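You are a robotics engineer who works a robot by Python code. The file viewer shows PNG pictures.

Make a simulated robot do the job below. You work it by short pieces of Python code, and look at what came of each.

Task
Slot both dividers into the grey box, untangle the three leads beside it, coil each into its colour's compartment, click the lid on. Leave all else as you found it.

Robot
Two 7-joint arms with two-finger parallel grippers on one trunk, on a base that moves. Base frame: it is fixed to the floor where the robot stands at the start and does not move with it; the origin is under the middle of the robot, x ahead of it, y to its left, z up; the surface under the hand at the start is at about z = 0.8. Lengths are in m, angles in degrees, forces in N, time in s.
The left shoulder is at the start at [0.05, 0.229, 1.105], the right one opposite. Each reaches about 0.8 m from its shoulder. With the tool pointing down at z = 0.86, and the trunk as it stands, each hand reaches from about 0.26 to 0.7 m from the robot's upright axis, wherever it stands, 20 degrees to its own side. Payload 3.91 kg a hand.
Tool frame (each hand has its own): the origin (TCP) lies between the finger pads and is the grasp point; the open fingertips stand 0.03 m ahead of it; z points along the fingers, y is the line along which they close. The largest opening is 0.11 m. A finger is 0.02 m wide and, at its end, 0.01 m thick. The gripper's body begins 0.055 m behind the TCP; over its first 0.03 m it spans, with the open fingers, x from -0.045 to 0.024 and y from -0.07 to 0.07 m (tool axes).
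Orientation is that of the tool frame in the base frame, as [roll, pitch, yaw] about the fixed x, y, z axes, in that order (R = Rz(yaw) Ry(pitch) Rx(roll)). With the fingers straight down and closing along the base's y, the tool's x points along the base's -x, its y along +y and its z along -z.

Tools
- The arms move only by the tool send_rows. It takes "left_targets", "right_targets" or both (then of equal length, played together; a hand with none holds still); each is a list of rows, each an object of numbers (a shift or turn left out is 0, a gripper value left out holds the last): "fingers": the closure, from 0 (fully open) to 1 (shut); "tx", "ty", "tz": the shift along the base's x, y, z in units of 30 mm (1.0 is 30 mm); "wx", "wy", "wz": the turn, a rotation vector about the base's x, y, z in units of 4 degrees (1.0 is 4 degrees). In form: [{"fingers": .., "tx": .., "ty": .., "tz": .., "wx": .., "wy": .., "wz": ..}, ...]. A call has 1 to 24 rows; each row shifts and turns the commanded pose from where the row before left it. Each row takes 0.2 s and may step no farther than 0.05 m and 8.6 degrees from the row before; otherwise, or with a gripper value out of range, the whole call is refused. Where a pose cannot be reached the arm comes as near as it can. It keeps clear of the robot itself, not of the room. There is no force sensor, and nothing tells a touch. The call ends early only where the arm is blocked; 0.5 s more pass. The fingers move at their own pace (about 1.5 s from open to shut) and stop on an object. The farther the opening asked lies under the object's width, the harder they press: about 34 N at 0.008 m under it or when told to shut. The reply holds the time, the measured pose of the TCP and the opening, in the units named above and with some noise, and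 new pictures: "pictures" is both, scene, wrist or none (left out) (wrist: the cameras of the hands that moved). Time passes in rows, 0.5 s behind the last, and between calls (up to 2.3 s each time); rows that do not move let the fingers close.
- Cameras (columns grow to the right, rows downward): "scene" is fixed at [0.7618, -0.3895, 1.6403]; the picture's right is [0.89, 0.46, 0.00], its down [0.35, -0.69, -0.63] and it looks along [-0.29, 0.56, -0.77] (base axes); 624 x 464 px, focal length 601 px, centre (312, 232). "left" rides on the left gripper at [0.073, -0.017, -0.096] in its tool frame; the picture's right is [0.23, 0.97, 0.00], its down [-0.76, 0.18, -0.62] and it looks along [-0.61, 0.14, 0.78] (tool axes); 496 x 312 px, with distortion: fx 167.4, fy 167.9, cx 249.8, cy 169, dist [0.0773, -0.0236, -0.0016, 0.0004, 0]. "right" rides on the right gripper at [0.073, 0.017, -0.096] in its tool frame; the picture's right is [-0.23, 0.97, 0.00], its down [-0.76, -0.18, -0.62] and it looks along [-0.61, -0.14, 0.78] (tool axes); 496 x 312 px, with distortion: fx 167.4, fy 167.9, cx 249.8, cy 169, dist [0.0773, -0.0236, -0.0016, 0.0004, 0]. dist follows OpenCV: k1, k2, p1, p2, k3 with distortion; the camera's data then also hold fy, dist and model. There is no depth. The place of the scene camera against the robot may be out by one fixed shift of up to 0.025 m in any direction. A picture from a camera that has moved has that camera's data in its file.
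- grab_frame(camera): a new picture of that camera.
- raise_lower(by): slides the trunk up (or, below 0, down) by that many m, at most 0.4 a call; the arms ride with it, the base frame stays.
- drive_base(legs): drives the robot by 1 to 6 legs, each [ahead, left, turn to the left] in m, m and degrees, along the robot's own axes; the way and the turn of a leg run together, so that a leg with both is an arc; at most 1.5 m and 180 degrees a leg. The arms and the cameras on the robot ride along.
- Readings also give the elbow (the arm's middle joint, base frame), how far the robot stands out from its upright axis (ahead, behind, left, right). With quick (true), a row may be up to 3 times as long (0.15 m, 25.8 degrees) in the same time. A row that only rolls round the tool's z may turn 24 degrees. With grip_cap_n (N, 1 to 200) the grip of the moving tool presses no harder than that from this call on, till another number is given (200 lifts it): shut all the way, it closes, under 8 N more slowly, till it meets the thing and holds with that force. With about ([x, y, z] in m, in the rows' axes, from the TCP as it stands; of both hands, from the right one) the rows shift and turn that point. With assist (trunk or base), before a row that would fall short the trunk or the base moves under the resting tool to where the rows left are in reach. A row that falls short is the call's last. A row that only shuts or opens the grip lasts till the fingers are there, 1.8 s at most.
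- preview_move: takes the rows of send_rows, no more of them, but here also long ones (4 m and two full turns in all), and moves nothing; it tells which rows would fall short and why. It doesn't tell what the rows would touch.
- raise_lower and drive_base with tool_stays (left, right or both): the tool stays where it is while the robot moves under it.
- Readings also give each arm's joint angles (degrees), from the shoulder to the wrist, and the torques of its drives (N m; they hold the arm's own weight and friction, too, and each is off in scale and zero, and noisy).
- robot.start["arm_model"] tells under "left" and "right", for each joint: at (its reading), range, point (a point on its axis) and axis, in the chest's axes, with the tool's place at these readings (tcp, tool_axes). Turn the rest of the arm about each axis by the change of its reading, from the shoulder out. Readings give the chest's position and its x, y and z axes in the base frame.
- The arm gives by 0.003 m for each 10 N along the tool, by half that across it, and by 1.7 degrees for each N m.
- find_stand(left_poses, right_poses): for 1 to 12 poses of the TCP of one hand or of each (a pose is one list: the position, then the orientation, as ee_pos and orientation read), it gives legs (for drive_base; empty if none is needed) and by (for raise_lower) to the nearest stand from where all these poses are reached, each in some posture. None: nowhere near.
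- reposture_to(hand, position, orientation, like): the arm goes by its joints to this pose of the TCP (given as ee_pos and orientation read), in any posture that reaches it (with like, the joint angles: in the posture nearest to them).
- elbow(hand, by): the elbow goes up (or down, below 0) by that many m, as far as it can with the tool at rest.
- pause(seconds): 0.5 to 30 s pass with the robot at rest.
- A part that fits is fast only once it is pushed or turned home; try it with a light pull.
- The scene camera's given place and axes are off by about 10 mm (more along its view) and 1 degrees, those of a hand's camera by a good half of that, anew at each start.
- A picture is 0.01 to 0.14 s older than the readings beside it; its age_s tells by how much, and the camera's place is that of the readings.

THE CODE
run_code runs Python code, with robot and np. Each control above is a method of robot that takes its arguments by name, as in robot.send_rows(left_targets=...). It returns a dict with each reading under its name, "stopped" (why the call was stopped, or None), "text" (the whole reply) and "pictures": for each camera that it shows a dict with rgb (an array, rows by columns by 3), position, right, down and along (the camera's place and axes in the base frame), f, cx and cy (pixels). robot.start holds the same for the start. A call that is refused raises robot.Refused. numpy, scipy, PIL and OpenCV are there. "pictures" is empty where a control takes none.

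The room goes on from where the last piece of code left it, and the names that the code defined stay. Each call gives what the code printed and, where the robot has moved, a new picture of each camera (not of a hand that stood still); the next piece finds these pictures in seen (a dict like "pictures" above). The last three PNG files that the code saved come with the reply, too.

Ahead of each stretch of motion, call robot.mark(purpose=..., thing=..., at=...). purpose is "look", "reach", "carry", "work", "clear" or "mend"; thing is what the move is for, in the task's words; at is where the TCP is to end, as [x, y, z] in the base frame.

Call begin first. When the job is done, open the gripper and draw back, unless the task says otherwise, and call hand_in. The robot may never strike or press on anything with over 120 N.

Request:
begin()

```text
The code runs in /workdir/runs/start0.
clock: 0.0
left_ee_pos: [0.3949, 0.44, 0.936]
left_orientation: [-179.9, 0.0, 179.9]
left_opening: 0.1098
left_joint angles: [39.3, 75.9, -27.2, 104.6, 82.5, -105.1, 21.4]
left_joint torques: [8.16, 7.91, 6.19, 0.58, -0.02, -0.05, 0.01]
left_elbow: [0.1211, 0.5249, 1.052]
right_ee_pos: [0.4156, -0.0065, 0.9619]
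right_orientation: [180.0, -0.1, -180.0]
right_opening: 0.1101
right_joint angles: [81.7, 14.6, -71.8, 97.9, -96.1, 106.9, -98.9]
right_joint torques: [12.07, -1.4, 8.58, -0.73, -0.23, 0.15, 0.07]
right_elbow: [0.3522, -0.2868, 1.0673]
trunk travel left (down, up): [-0.325, 0.178]
robot x, y, heading: [-0.0015, -0.0013, -0.0]
stands out: [0.461, 0.295, 0.592, 0.348]
chest position: [-0.0001, -0.0003, 1.1053]
chest axes: [[1.0, 0.0, 0.0], [0.0, 1.0, 0.0], [0.0, 0.0, 1.0]]
at 0 s; pictures: scene, right, left
```

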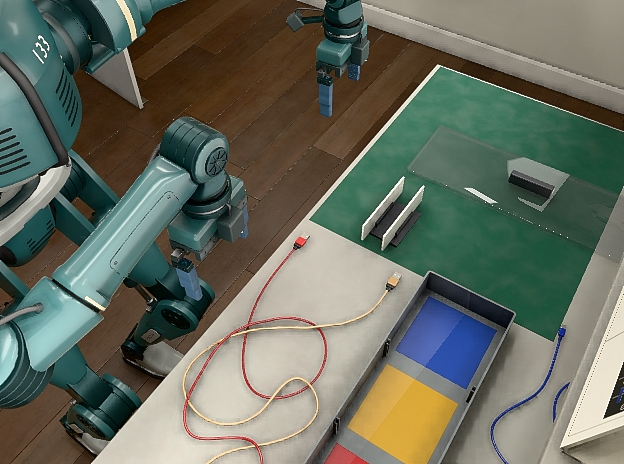

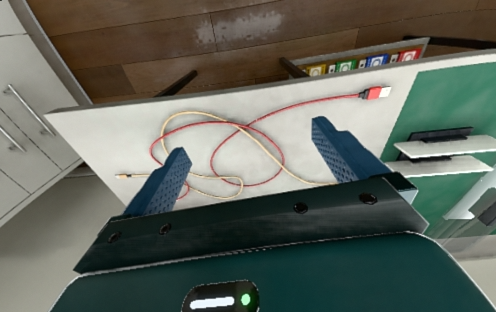

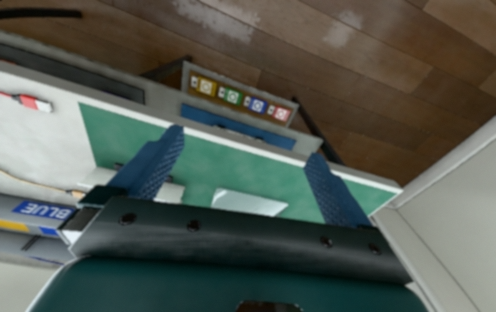

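```python
import cv2, json
from PIL import Image
print(robot.start.keys())
print(robot.start['text'][:3000])
print(robot.start['arm_model'])
for k,p in robot.start['pictures'].items():
    print(k,{a:b for a,b in p.items() if a!='rgb'})
def save(rgb,name,s=3,box=None):
    im=Image.fromarray(rgb)
    if box: im=im.crop(box)
    im=im.resize((int(im.width*s),int(im.height*s)),Image.LANCZOS); im.save(name)
P0=robot.start['pictures']
save(P0['scene']['rgb'],'a.png',2.5)
save(P0['right']['rgb'],'b.png',3)
save(P0['left']['rgb'],'c.png',3)
```

```text
dict_keys(['stopped', 'text', 'clock', 'left_ee_pos', 'left_orientation', 'left_opening', 'left_joint angles', 'left_joint torques', 'left_elbow', 'right_ee_pos', 'right_orientation', 'right_opening', 'right_joint angles', 'right_joint torques', 'right_elbow', 'trunk travel left (down, up)', 'robot x, y, heading', 'stands out', 'chest position', 'chest axes', 'pictures', 'arm_model'])
clock: 0.0
left_ee_pos: [0.3949, 0.44, 0.936]
left_orientation: [-179.9, 0.0, 179.9]
left_opening: 0.1098
left_joint angles: [39.3, 75.9, -27.2, 104.6, 82.5, -105.1, 21.4]
left_joint torques: [8.16, 7.91, 6.19, 0.58, -0.02, -0.05, 0.01]
left_elbow: [0.1211, 0.5249, 1.052]
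right_ee_pos: [0.4156, -0.0065, 0.9619]
right_orientation: [180.0, -0.1, -180.0]
right_opening: 0.1101
right_joint angles: [81.7, 14.6, -71.8, 97.9, -96.1, 106.9, -98.9]
right_joint torques: [12.07, -1.4, 8.58, -0.73, -0.23, 0.15, 0.07]
right_elbow: [0.3522, -0.2868, 1.0673]
trunk travel left (down, up): [-0.325, 0.178]
robot x, y, heading: [-0.0015, -0.0013, -0.0]
stands out: [0.461, 0.295, 0.592, 0.348]
chest position: [-0.0001, -0.0003, 1.1053]
chest axes: [[1.0, 0.0, 0.0], [0.0, 1.0, 0.0], [0.0, 0.0, 1.0]]
{'left': {'at': [39.32, 75.94, -27.22, 104.6, 82.48, -105.09, 21.41], 'range': [[-66.0, 170.0], [-23.0, 147.0], [-147.0, 147.0], [2.0, 144.0], [-164.0, 164.0], [-115.0, 115.0], [-172.0, 172.0]], 'point': [[0.05, 0.1646, 0.0], [0.05, 0.229, 0.0], [0.0643, 0.3192, -0.0175], [0.1171, 0.5275, -0.0539], [0.2113, 0.5119, -0.0314], [0.3947, 0.4401, 0.0217], [0.3947, 0.4401, -0.0333]], 'axis': [[0.0, -1.0, 0.0], [0.7736, 0.0, 0.6336], [-0.1539, -0.97, 0.188], [0.1926, -0.216, -0.9572], [-0.899, 0.3521, -0.2604], [-0.3647, -0.9311, 0.0001], [0.0, 0.0001, 1.0]], 'slides': [False, False, False, False, False, False, False], 'tcp': [0.3947, 0.44, -0.1683], 'tool_axes': [[-1.0, -0.0003, 0.0], [-0.0003, 1.0, -0.0001], [0.0, -0.0001, -1.0]]}, 'right': {'at': [81.65, 14.59, -71.79, 97.92, -96.08, 106.93, -98.86], 'range': [[-66.0, 170.0], [-23.0, 147.0], [-147.0, 147.0], [2.0, 144.0], [-164.0, 164.0], [-115.0, 115.0], [-172.0, 172.0]], 'point': [[0.05, -0.1646, 0.0], [0.05, -0.229, 0.0], [0.139, -0.2524, -0.0131], [0.3525, -0.2887, -0.0381], [0.3864, -0.2004, -0.0121], [0.4165, -0.0076, 0.0473], [0.4165, -0.0076, -0.0077]], 'axis': [[0.0, -1.0, 0.0], [-0.1452, 0.0, -0.9894], [0.9575, -0.2518, -0.1405], [0.06, -0.3024, 0.9513], [0.1475, 0.9452, 0.2912], [-0.988, 0.1541, 0.0001], [-0.0001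, 0.0, -1.0]], 'slides': [False, False, False, False, False, False, False], 'tcp': [0.4164, -0.0076, -0.1427], 'tool_axes': [[-1.0, 0.0001, 0.0001], [0.0001, 1.0, 0.0], [-0.0001, 0.0, -1.0]]}}
scene {'position': array([ 0.7618, -0.3895,  1.6403]), 'right': array([0.889, 0.458, 0.   ]), 'down': array([ 0.3549, -0.6889, -0.632 ]), 'along': array([-0.2895,  0.5618, -0.7749]), 'f': 601.0, 'cx': 312.0, 'cy': 232.0, 'age_s': 0.07}
right {'position': array([0.3433, 0.0093, 1.0579]), 'right': array([ 0.2278,  0.9737, -0.0012]), 'down': array([ 0.7623, -0.1776,  0.6223]), 'along': array([ 0.6057, -0.1426, -0.7828]), 'f': 167.4, 'cx': 249.8, 'cy': 169.0, 'fy': 167.9, 'dist': array([ 0.0773, -0.0236, -0.0016,  0.0004,  0.    ]), 'model': 'radial', 'age_s': 0.022}
left {'position': array([0.3223, 0.4229, 1.0328]), 'right': array([-0.2261,  0.9741, -0.0022]), 'down': array([0.7617, 0.1782, 0.6231]), 'along': array([ 0.6072,  0.1392, -0.7822]), 'f': 167.4, 'cx': 249.8, 'cy': 169.0, 'fy': 167.9, 'dist': array([ 0.0773, -0.0236, -0.0016,  0.0004,  0.    ]), 'model': 'radial', 'age_s': 0.015}
at 0 s; pictures: a.png, b.png, c.png
```

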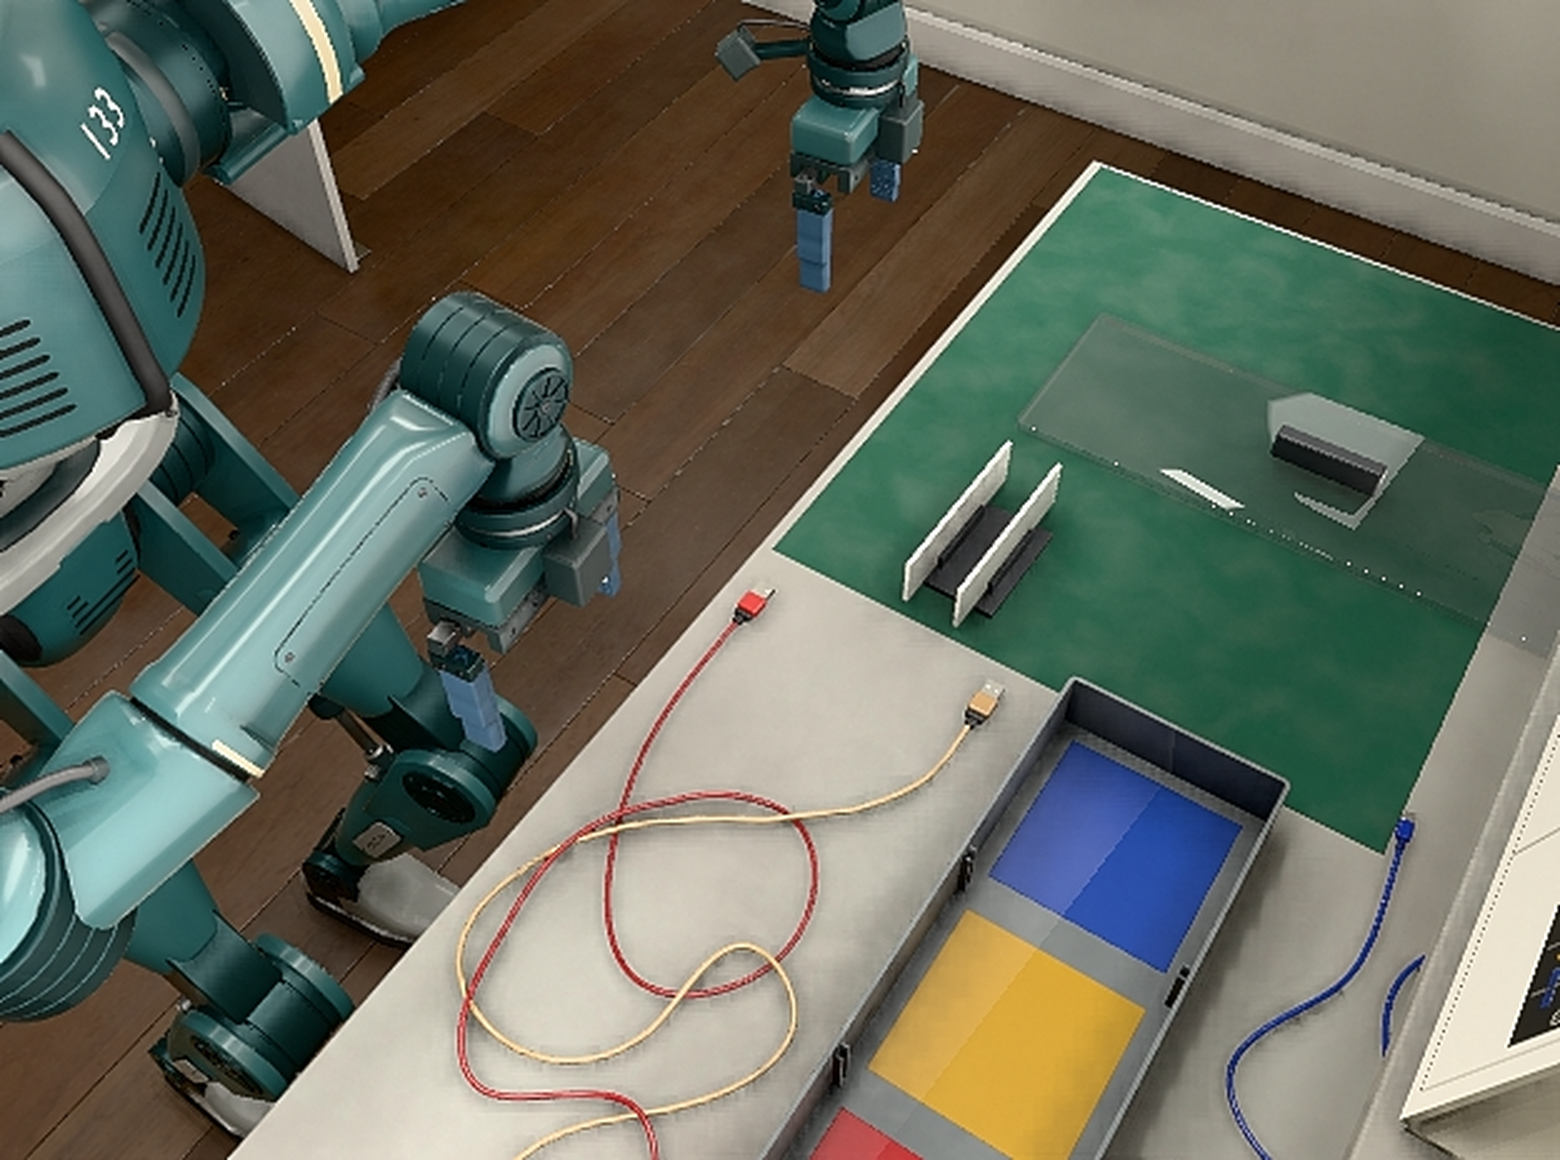

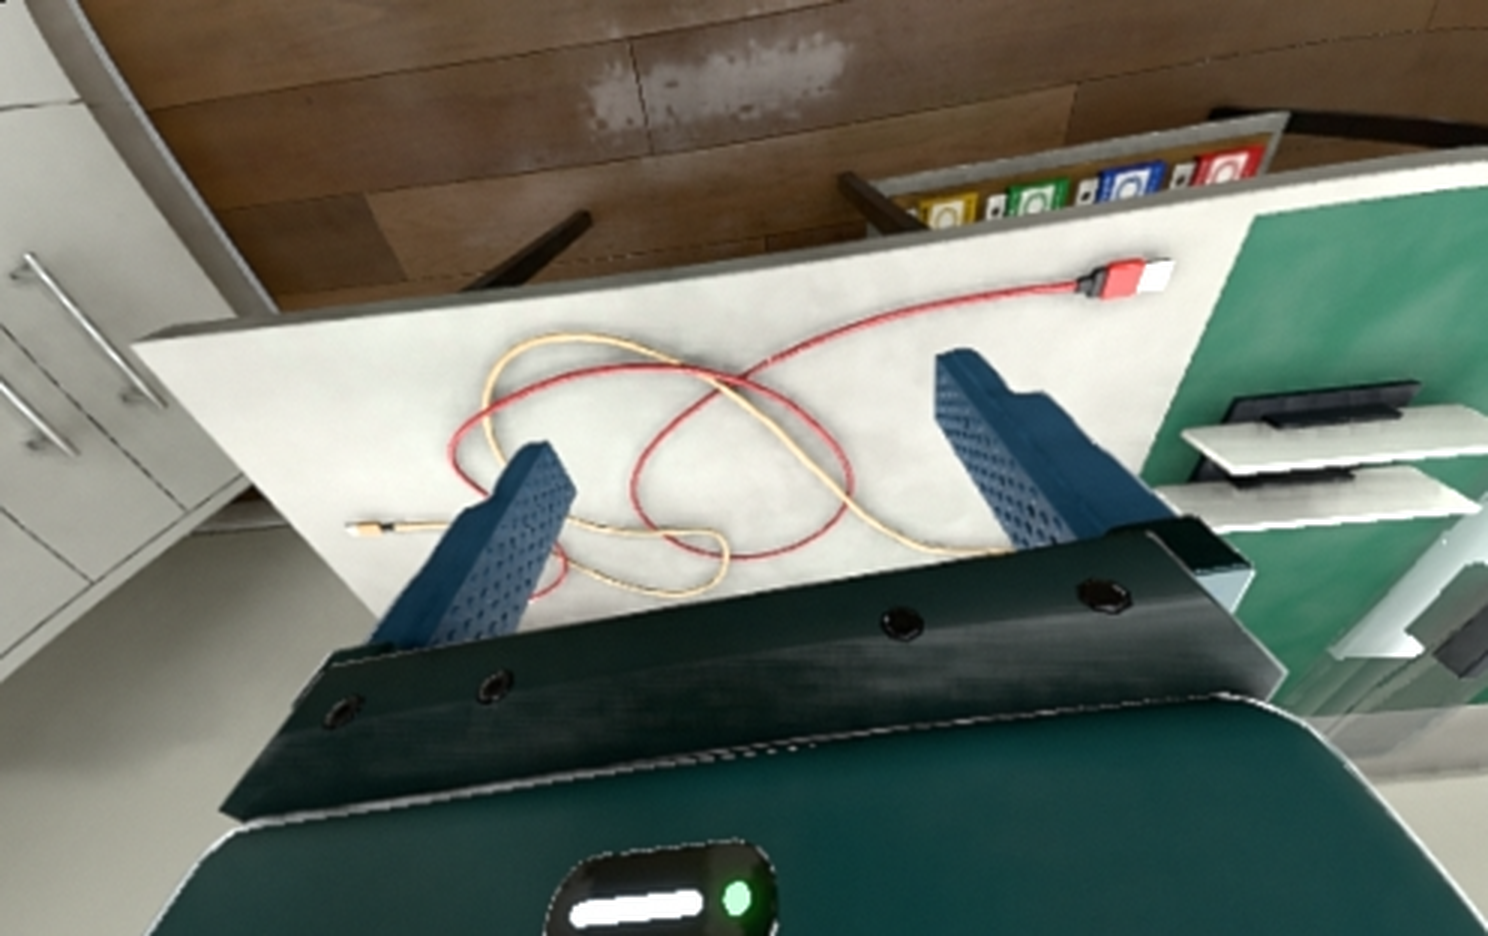

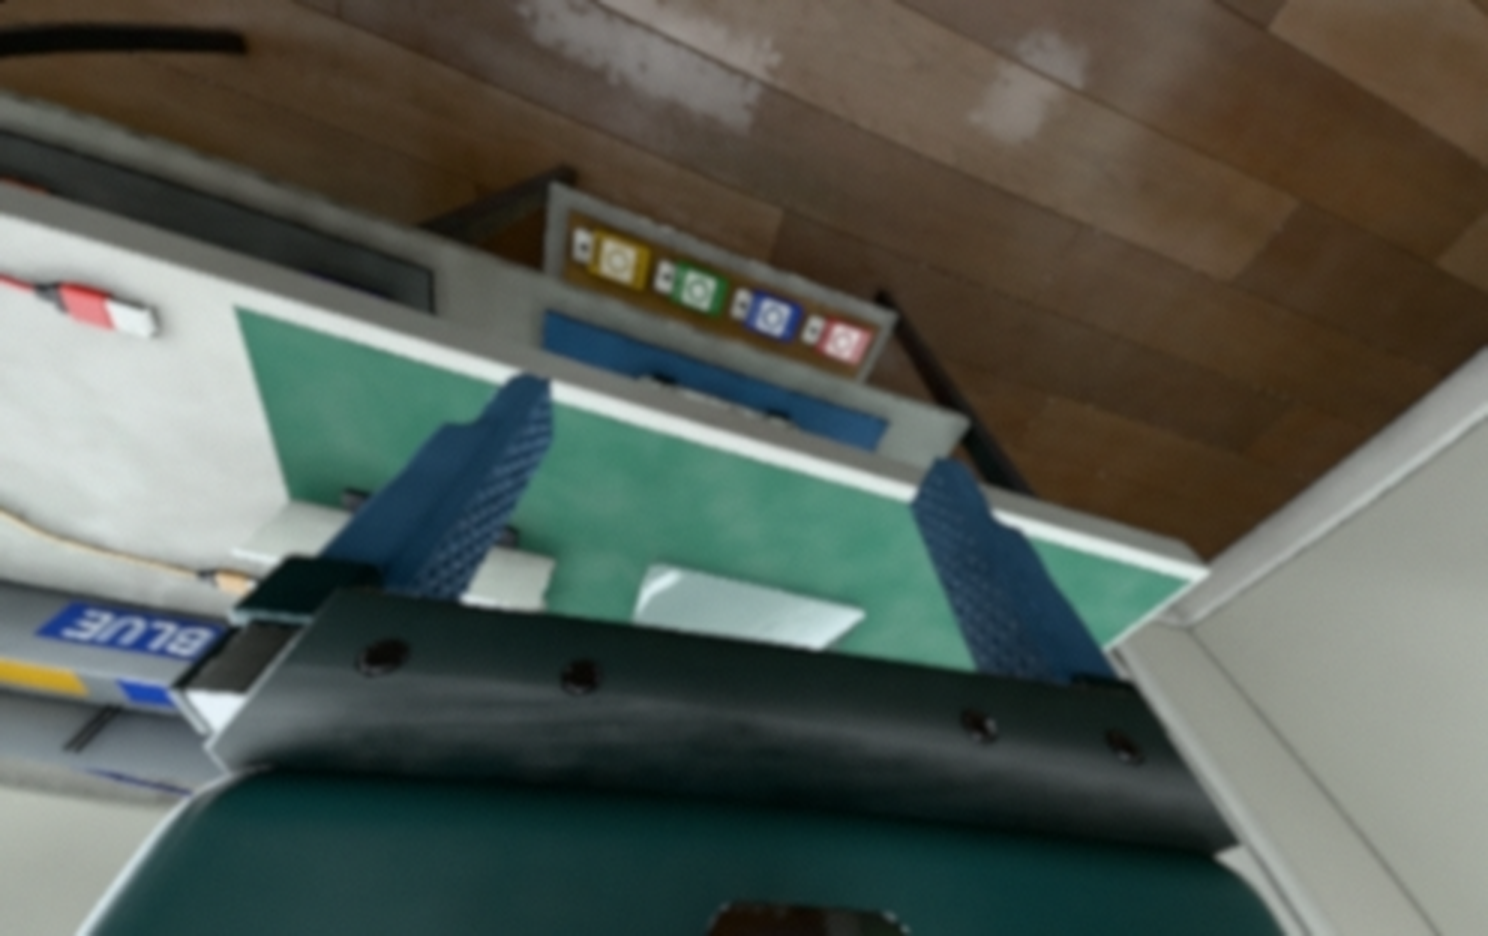

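```python
from scipy.spatial.transform import Rotation as Rot
def camR(p): 
    R=np.array([p['right'],p['down'],p['along']],float)
    u,s,vt=np.linalg.svd(R); return u@vt
def Kof(p): return np.array([[p['f'],0,p['cx']],[0,p.get('fy',p['f']),p['cy']],[0,0,1.]])
def proj(p,X):
    X=np.atleast_2d(np.array(X,float))
    c=(X-p['position'])@camR(p).T
    x=c[:,0]/c[:,2]; y=c[:,1]/c[:,2]
    if 'dist' in p:
        k1,k2,p1,p2,k3=p['dist']; r2=x*x+y*y
        rad=1+k1*r2+k2*r2*r2+k3*r2**3
        xd=x*rad+2*p1*x*y+p2*(r2+2*x*x); yd=y*rad+p1*(r2+2*y*y)+2*p2*x*y
        bad=(r2>4.0); x,y=xd,yd
    else: bad=np.zeros(len(x),bool)
    uv=np.c_[p['f']*x+p['cx'],p.get('fy',p['f'])*y+p['cy']]
    uv[bad|(c[:,2]<=0)]=-1000
    return uv
def ray(p,uv):
    uv=np.atleast_2d(np.array(uv,float))
    if 'dist' in p:
        n=cv2.undistortPointsIter(uv.reshape(-1,1,2),Kof(p),np.array(p['dist']),None,None,(3,100,1e-9)).reshape(-1,2)
    else: n=(uv-[p['cx'],p['cy']])/p['f']
    d=np.c_[n,np.ones(len(n))]@camR(p)
    return d/np.linalg.norm(d,axis=1,keepdims=True)
def bp(p,uv,z=0.8):
    d=ray(p,uv); t=(z-p['position'][2])/d[:,2]
    return p['position']+d*t[:,None]
def tri(obs):
    A=np.zeros((3,3));b=np.zeros(3);L=[]
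    for p,uv in obs:
        d=ray(p,uv)[0]; M=np.eye(3)-np.outer(d,d); A+=M;b+=M@p['position'];L.append((M,p['position']))
    X=np.linalg.solve(A,b)
    return X,[round(float(np.linalg.norm(M@(X-o))),4) for M,o in L]
def ortho(p,z=0.8,xr=(0.3,1.1),yr=(-0.5,0.7),res=0.001,name=None,grid=0.05,draw=True):
    # picture: up = +x, left = +y
    xs=np.arange(xr[1],xr[0],-res); ys=np.arange(yr[1],yr[0],-res)
    X,Y=np.meshgrid(xs,ys,indexing='ij')
    uv=proj(p,np.c_[X.ravel(),Y.ravel(),np.full(X.size,z)]).astype(np.float32)
    im=cv2.remap(p['rgb'],uv[:,0].reshape(X.shape),uv[:,1].reshape(X.shape),cv2.INTER_CUBIC)
    im=np.ascontiguousarray(im)
    if draw:
        ov=im.copy()
        for x in np.arange(np.ceil(xr[0]/grid)*grid,xr[1],grid):
            r=int(round((xr[1]-x)/res)); cv2.line(ov,(0,r),(im.shape[1],r),(255,255,0),1)
        for y in np.arange(np.ceil(yr[0]/grid)*grid,yr[1],grid):
            c=int(round((yr[1]-y)/res)); cv2.line(ov,(c,0),(c,im.shape[0]),(255,255,0),1)
        im=cv2.addWeighted(ov,0.3,im,0.7,0)
        for x in np.arange(np.ceil(xr[0]/grid)*grid,xr[1],grid):
            r=int(round((xr[1]-x)/res)); cv2.putText(im,f'{x:.2f}',(2,r-2),0,0.4,(255,0,255),1)
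        for y in np.arange(np.ceil(yr[0]/grid)*grid,yr[1],grid):
            c=int(round((yr[1]-y)/res)); cv2.putText(im,f'{y:.2f}',(c+2,12),0,0.4,(255,0,255),1)
    if name: Image.fromarray(im).save(name)
    return im
ortho(P0['scene'],name='a.png',res=0.0008);ortho(P0['right'],name='b.png',res=0.0008);ortho(P0['left'],name='c.png',res=0.0008)
S=P0['scene'];Rr=P0['right'];L=P0['left']
print(tri([(S,(757/2.5,603/2.5)),(Rr,(1120/3,278/3)),(L,(88/3,308/3))]))
print(tri([(S,(775/2.5,549/2.5)),(Rr,(1255/3,216/3)),(L,(235/3,306/3))]))
```

```text
(array([0.45141846, 0.17165314, 0.81021747]), [0.0122, 0.0141, 0.0047])
(array([0.43947259, 0.22531614, 0.80453979]), [0.0128, 0.0141, 0.0044])
at 0 s; pictures: a.png, b.png, c.png
```

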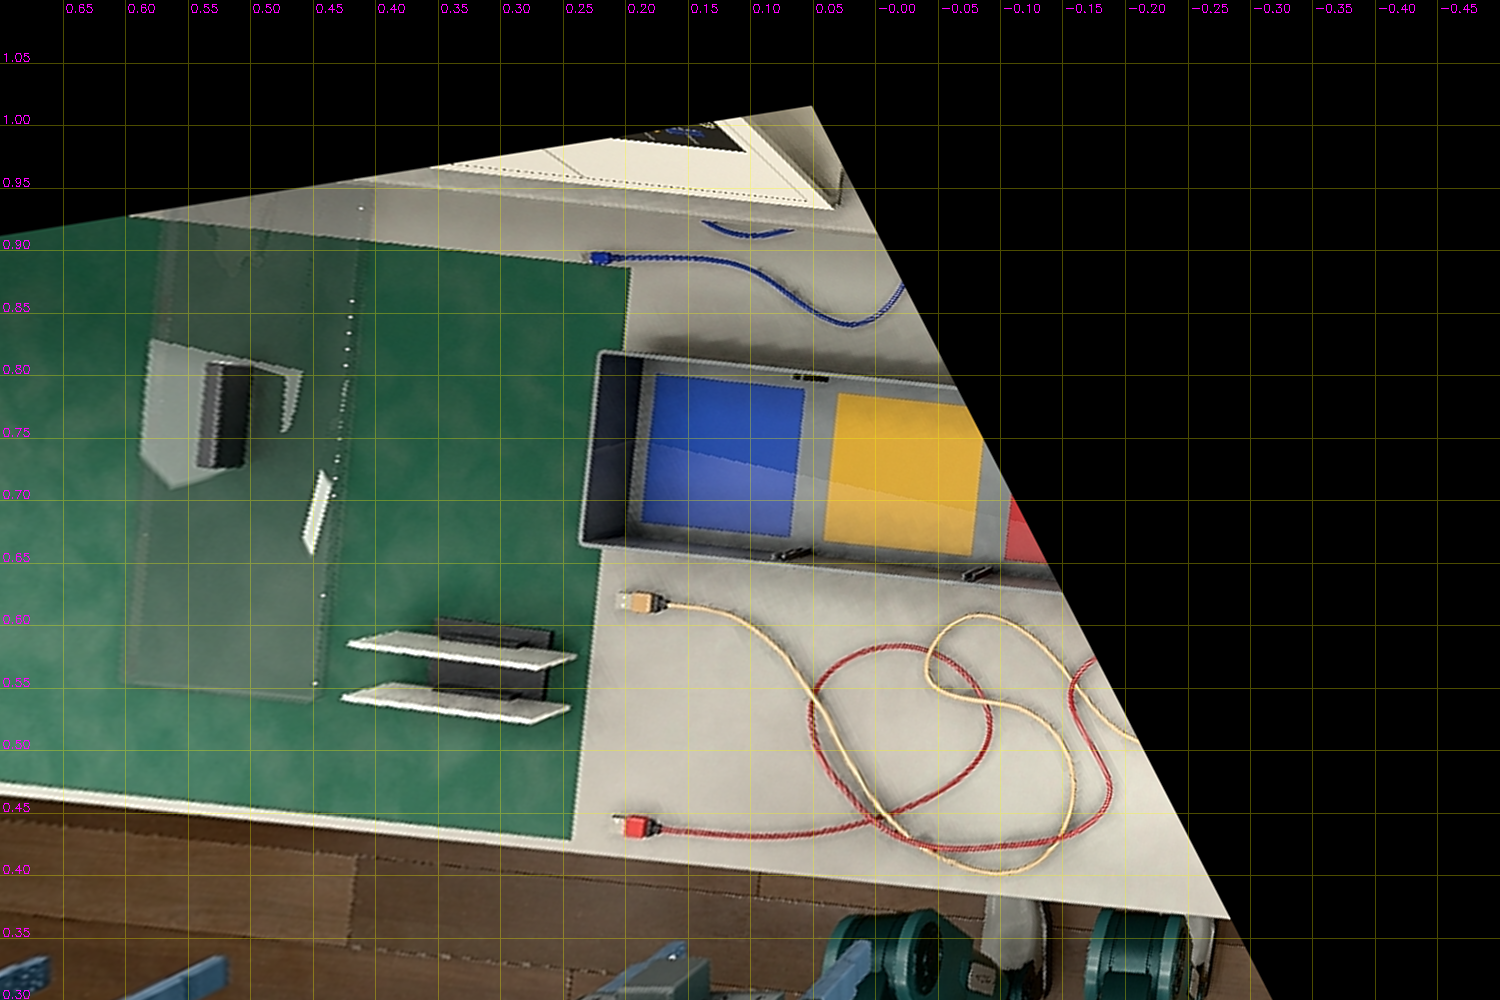

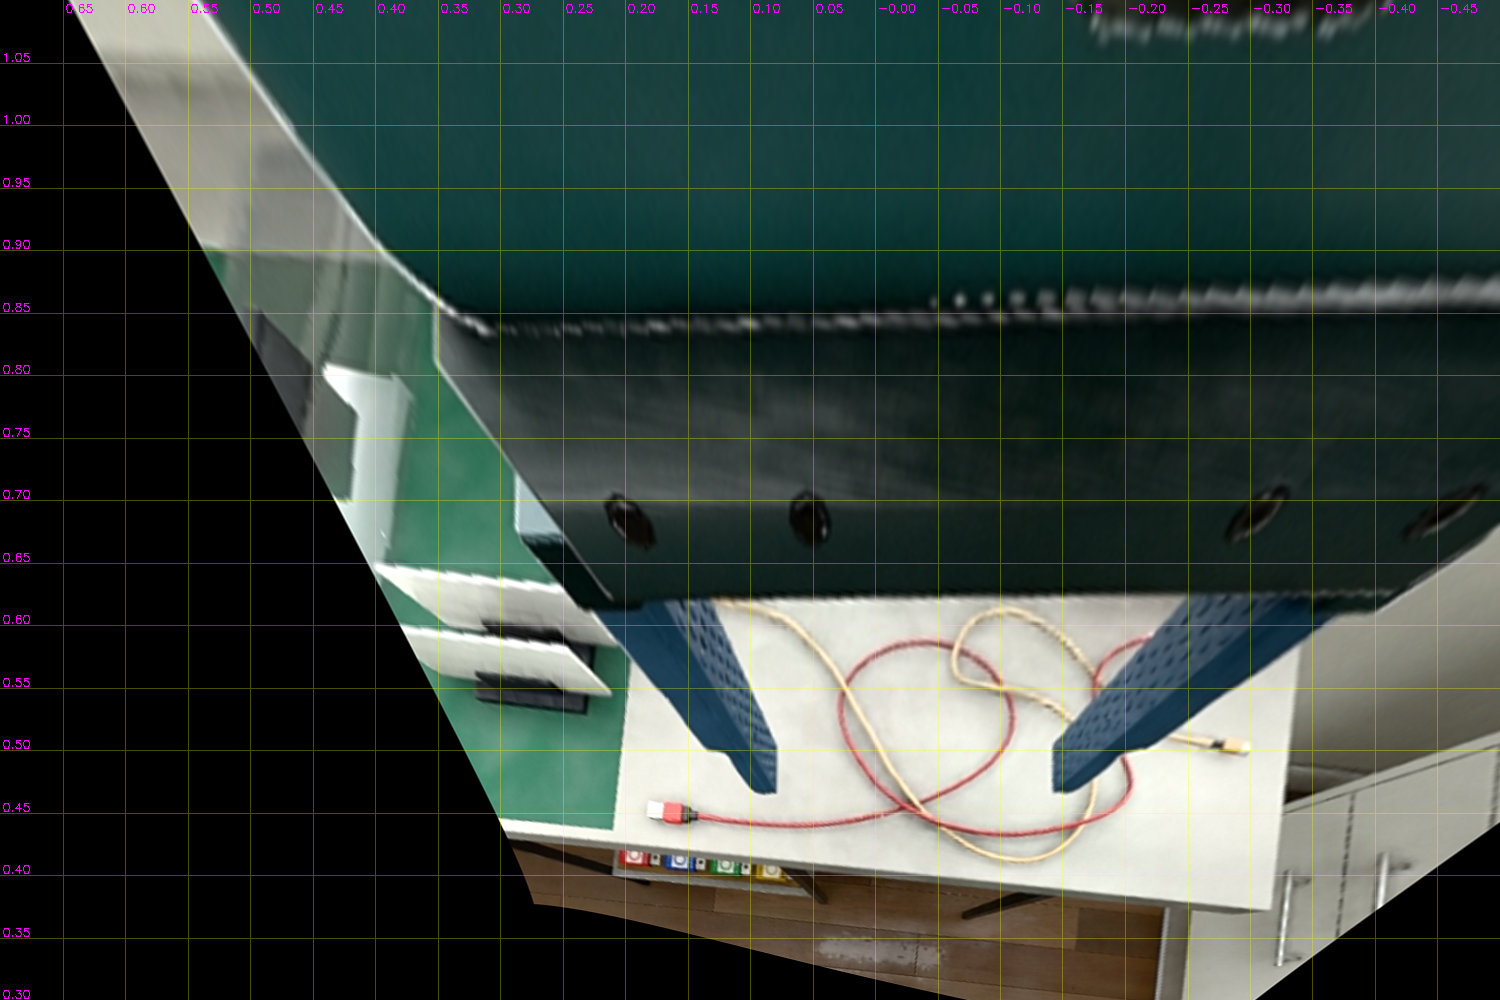

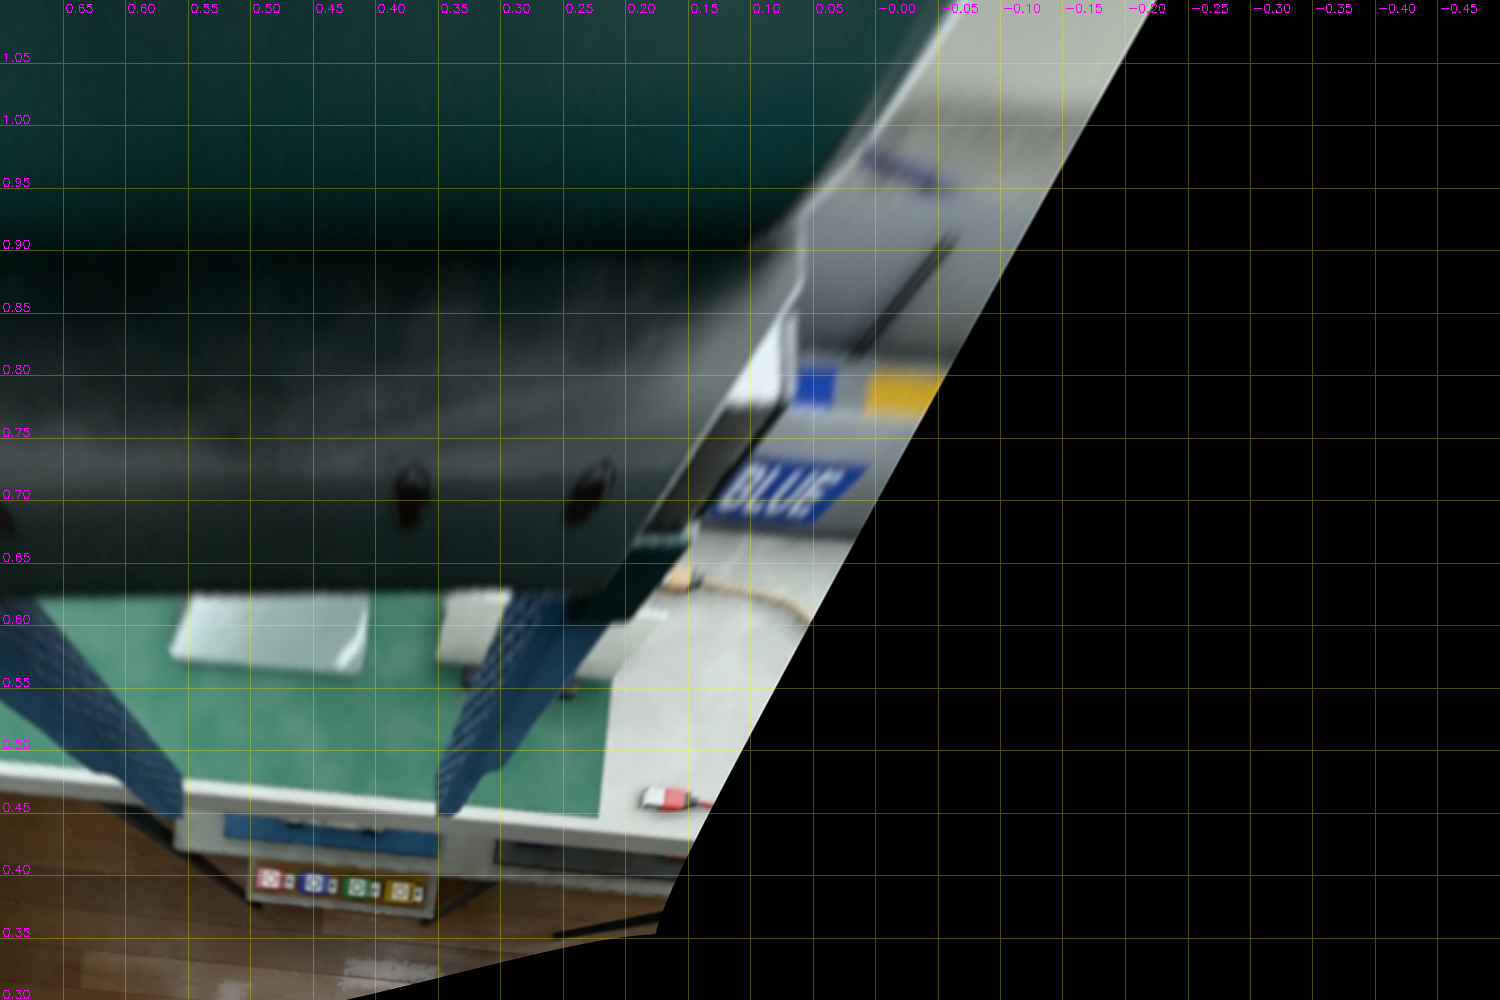

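```python
def grab(cam,n=1):
    ps=[robot.grab_frame(camera=cam)['pictures'][cam] for i in range(n)]
    p=dict(ps[-1])
    if n>1:
        p['rgb']=np.clip(np.mean([q['rgb'].astype(float) for q in ps],0)+.5,0,255).astype(np.uint8)
        for k in ['position','right','down','along']: p[k]=np.mean([q[k] for q in ps],0)
    return p
S0=grab('scene',8); R0=grab('right',6); L0=grab('left',6)
save(S0['rgb'],'a.png',6,(170,220,420,464))
save(S0['rgb'],'b.png',6,(340,110,624,290))
save(S0['rgb'],'c.png',6,(320,260,624,464))
```

```text
at 0 s; pictures: a.png, b.png, c.png
```

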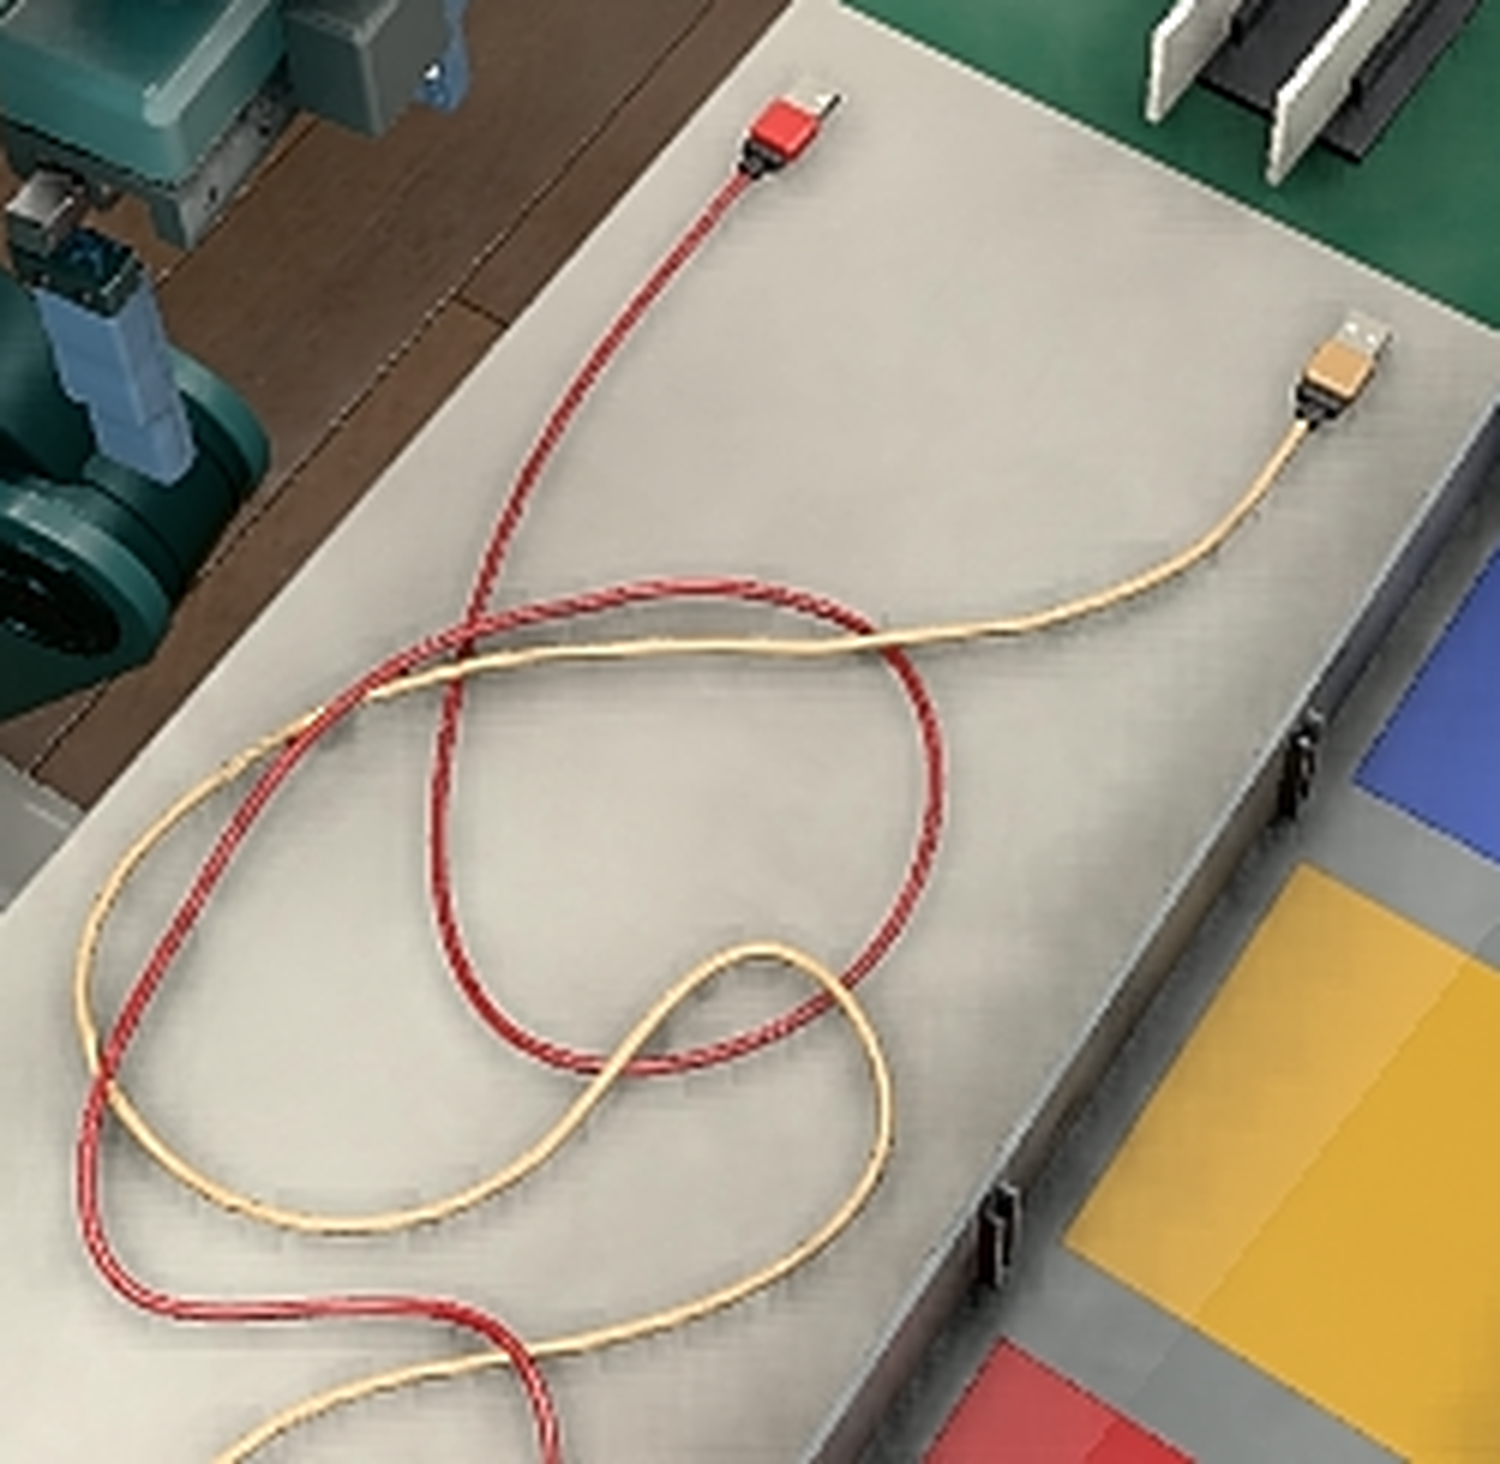

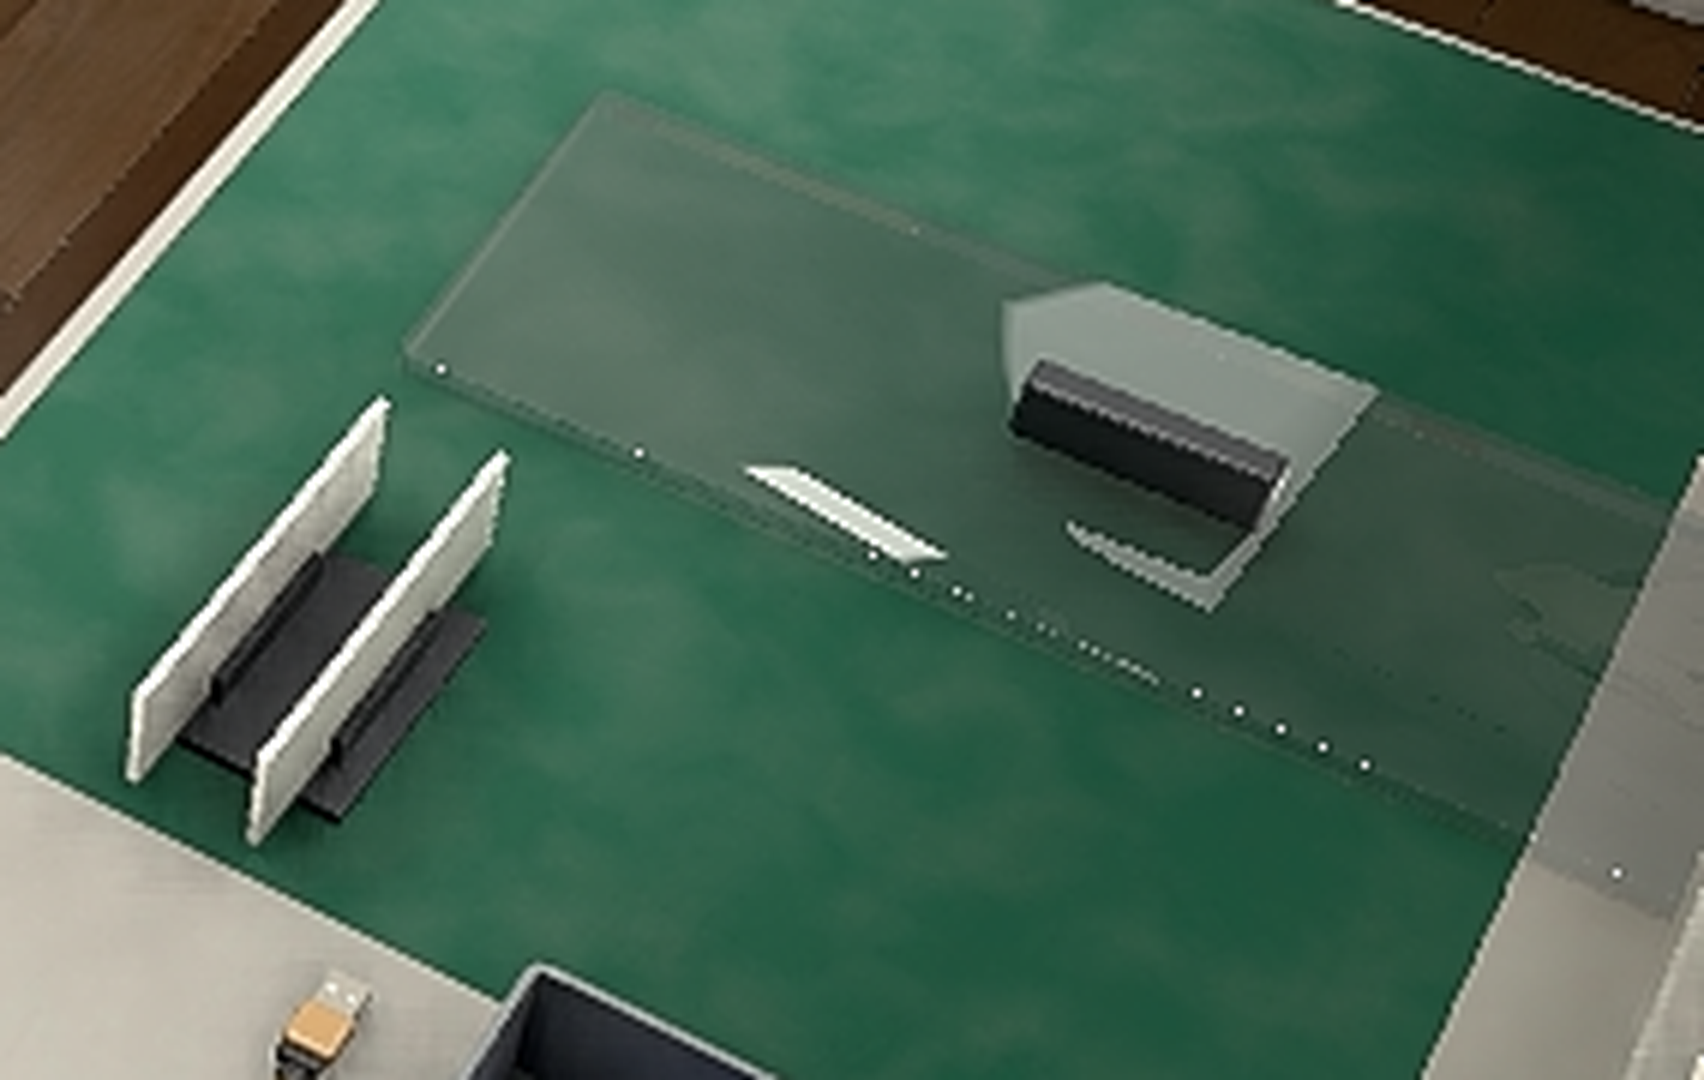

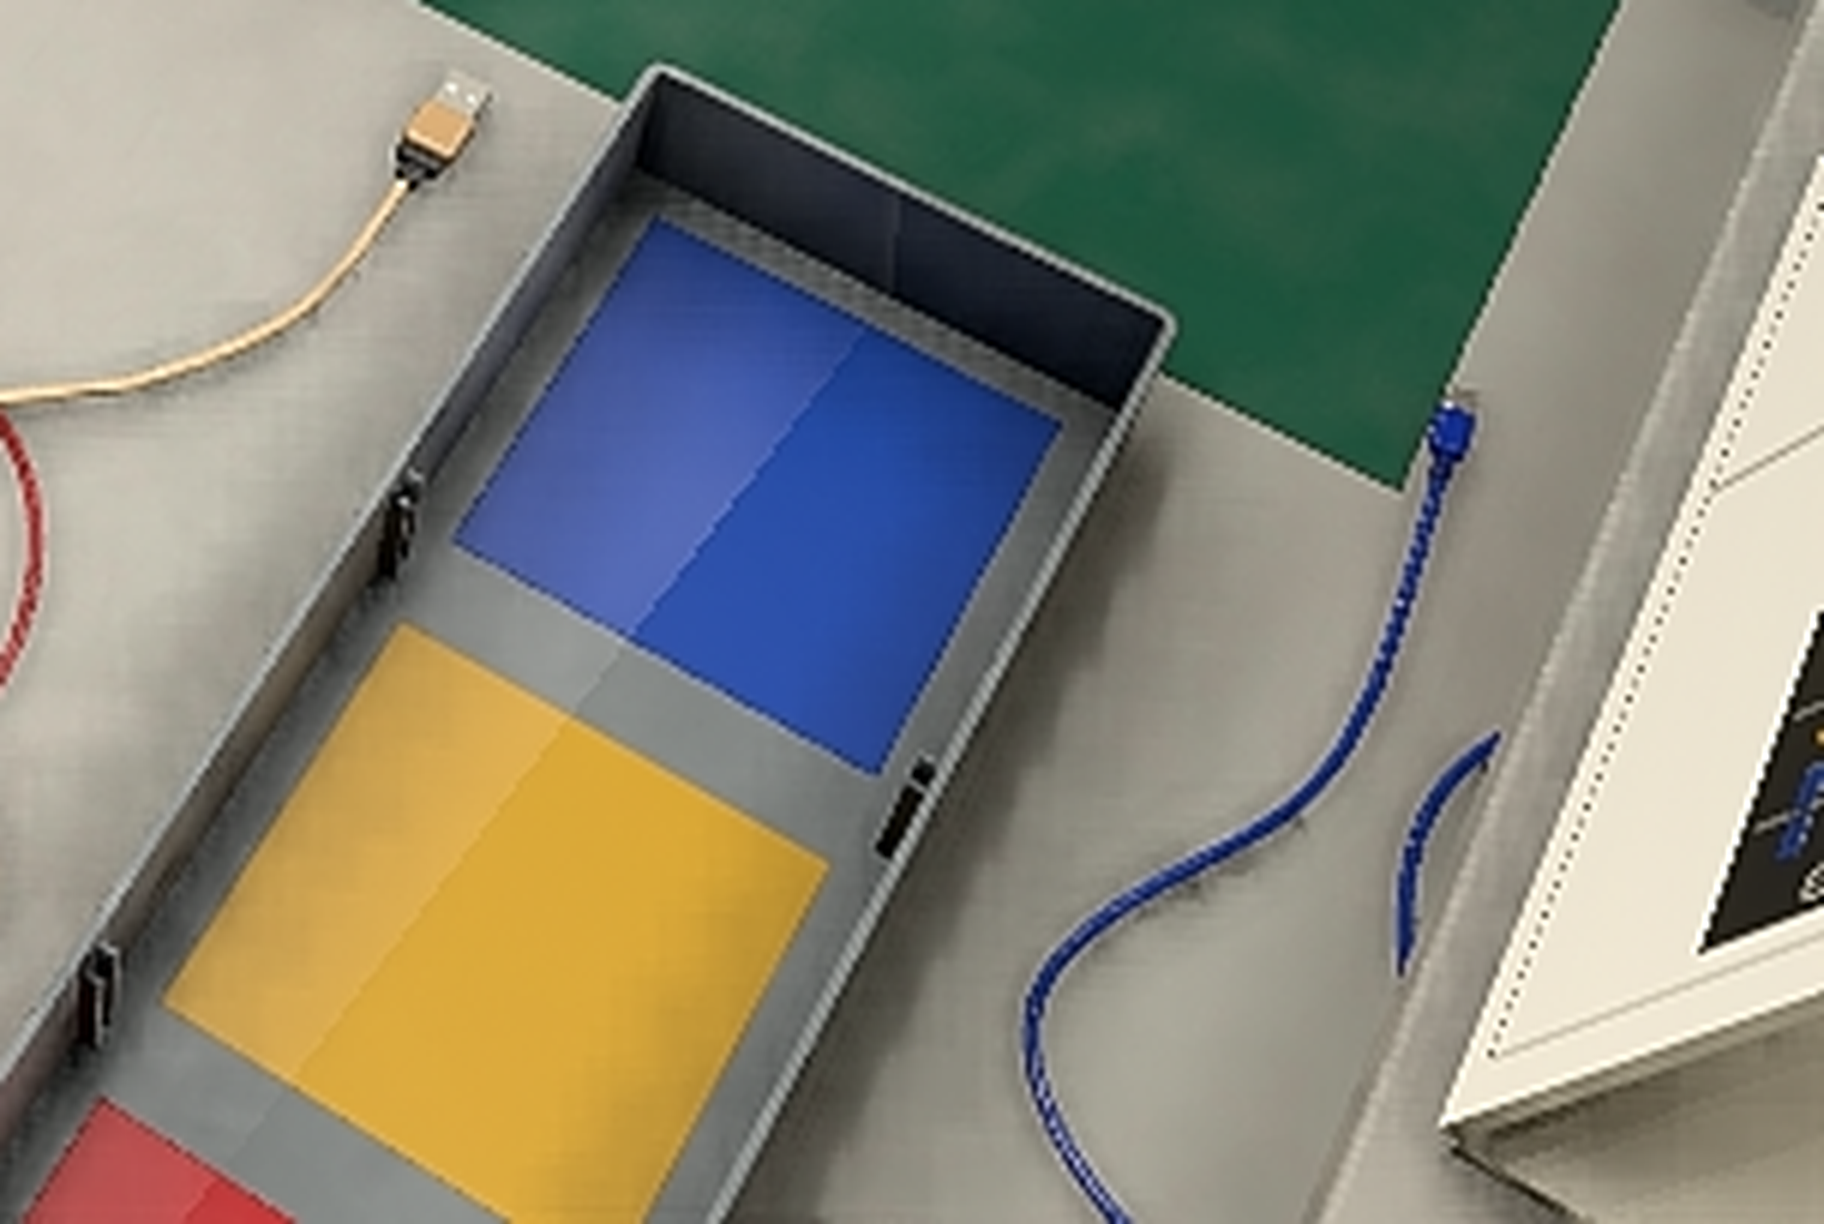

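```python
print('tray y',tri([(R0,(945/3,213/3)),(L0,(618/3,260/3))]))
print('tray r',tri([(R0,(1227/3,167/3)),(L0,(845/3,342/3))]))
print('tray c1',tri([(R0,(1290/3,113/3)),(L0,(897/3,312/3))]))
print('tray c0',tri([(R0,(870/3,182/3)),(L0,(550/3,180/3))]))
print('leg',tri([(R0,(843/3,177/3)),(L0,(572/3,170/3))]))
print('leg',tri([(R0,(1215/3,113/3)),(L0,(880/3,295/3))]))
print('red plug',tri([(R0,(1120/3,278/3)),(L0,(88/3,308/3))]))
print('mat',tri([(R0,(1255/3,216/3)),(L0,(235/3,306/3))]))
print(bp(R0,[(587/3,215/3),(843/3,177/3),(1215/3,113/3)],0))
print(bp(L0,[(243/3,45/3),(572/3,170/3),(880/3,295/3)],0))
print('feet',bp(S0,[(122,350),(185,362),(165,375),(62,420),(100,450)],0.03))
for z in [.2,.3,.4]: print('knee',z,bp(S0,[(213,295),(140,400)],z))
save(S0['rgb'],'a.png',4,(0,0,300,464))
save(R0['rgb'],'b.png',5,(100,0,496,200))
save(L0['rgb'],'c.png',4,(0,0,420,220))
```

```text
tray y (array([0.55574047, 0.2656    , 0.16646215]), [0.007, 0.007])
tray r (array([0.60070252, 0.65880596, 0.15161853]), [0.0062, 0.0062])
tray c1 (array([0.54916224, 0.73616718, 0.12826099]), [0.0027, 0.0027])
tray c0 (array([0.48625733, 0.1610089 , 0.14548644]), [0.0008, 0.0008])
leg (array([ 0.49575015,  0.14479217, -0.03558482]), [0.001, 0.001])
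leg (array([ 0.56074735,  0.74430974, -0.03187565]), [0.0021, 0.0021])
red plug (array([0.45579054, 0.16357836, 0.79999244]), [0.0055, 0.0055])
mat (array([0.44451136, 0.21810581, 0.79335808]), [0.0047, 0.0047])
[[ 0.44174548 -0.31649977  0.        ]
 [ 0.48977574  0.14030058  0.        ]
 [ 0.55227476  0.72231858  0.        ]]
[[ 0.45386357 -0.3125608   0.        ]
 [ 0.49098912  0.15408157  0.        ]
 [ 0.55573349  0.73499254  0.        ]]
feet [[-0.13526834  0.11521509  0.03      ]
 [ 0.05426627  0.16873209  0.03      ]
 [ 0.02659747  0.10802953  0.03      ]
 [-0.14586991 -0.13152329  0.03      ]
 [ 0.00118844 -0.14833562  0.03      ]]
knee 0.2 [[ 0.07912317  0.31965036  0.2       ]
 [ 0.08875652 -0.02899612  0.2       ]]
knee 0.3 [[ 0.12652141  0.27041406  0.3       ]
 [ 0.13548591 -0.0540259   0.3       ]]
knee 0.4 [[ 0.17391965  0.22117777  0.4       ]
 [ 0.18221531 -0.07905568  0.4       ]]
at 0 s; pictures: a.png, b.png, c.png
```

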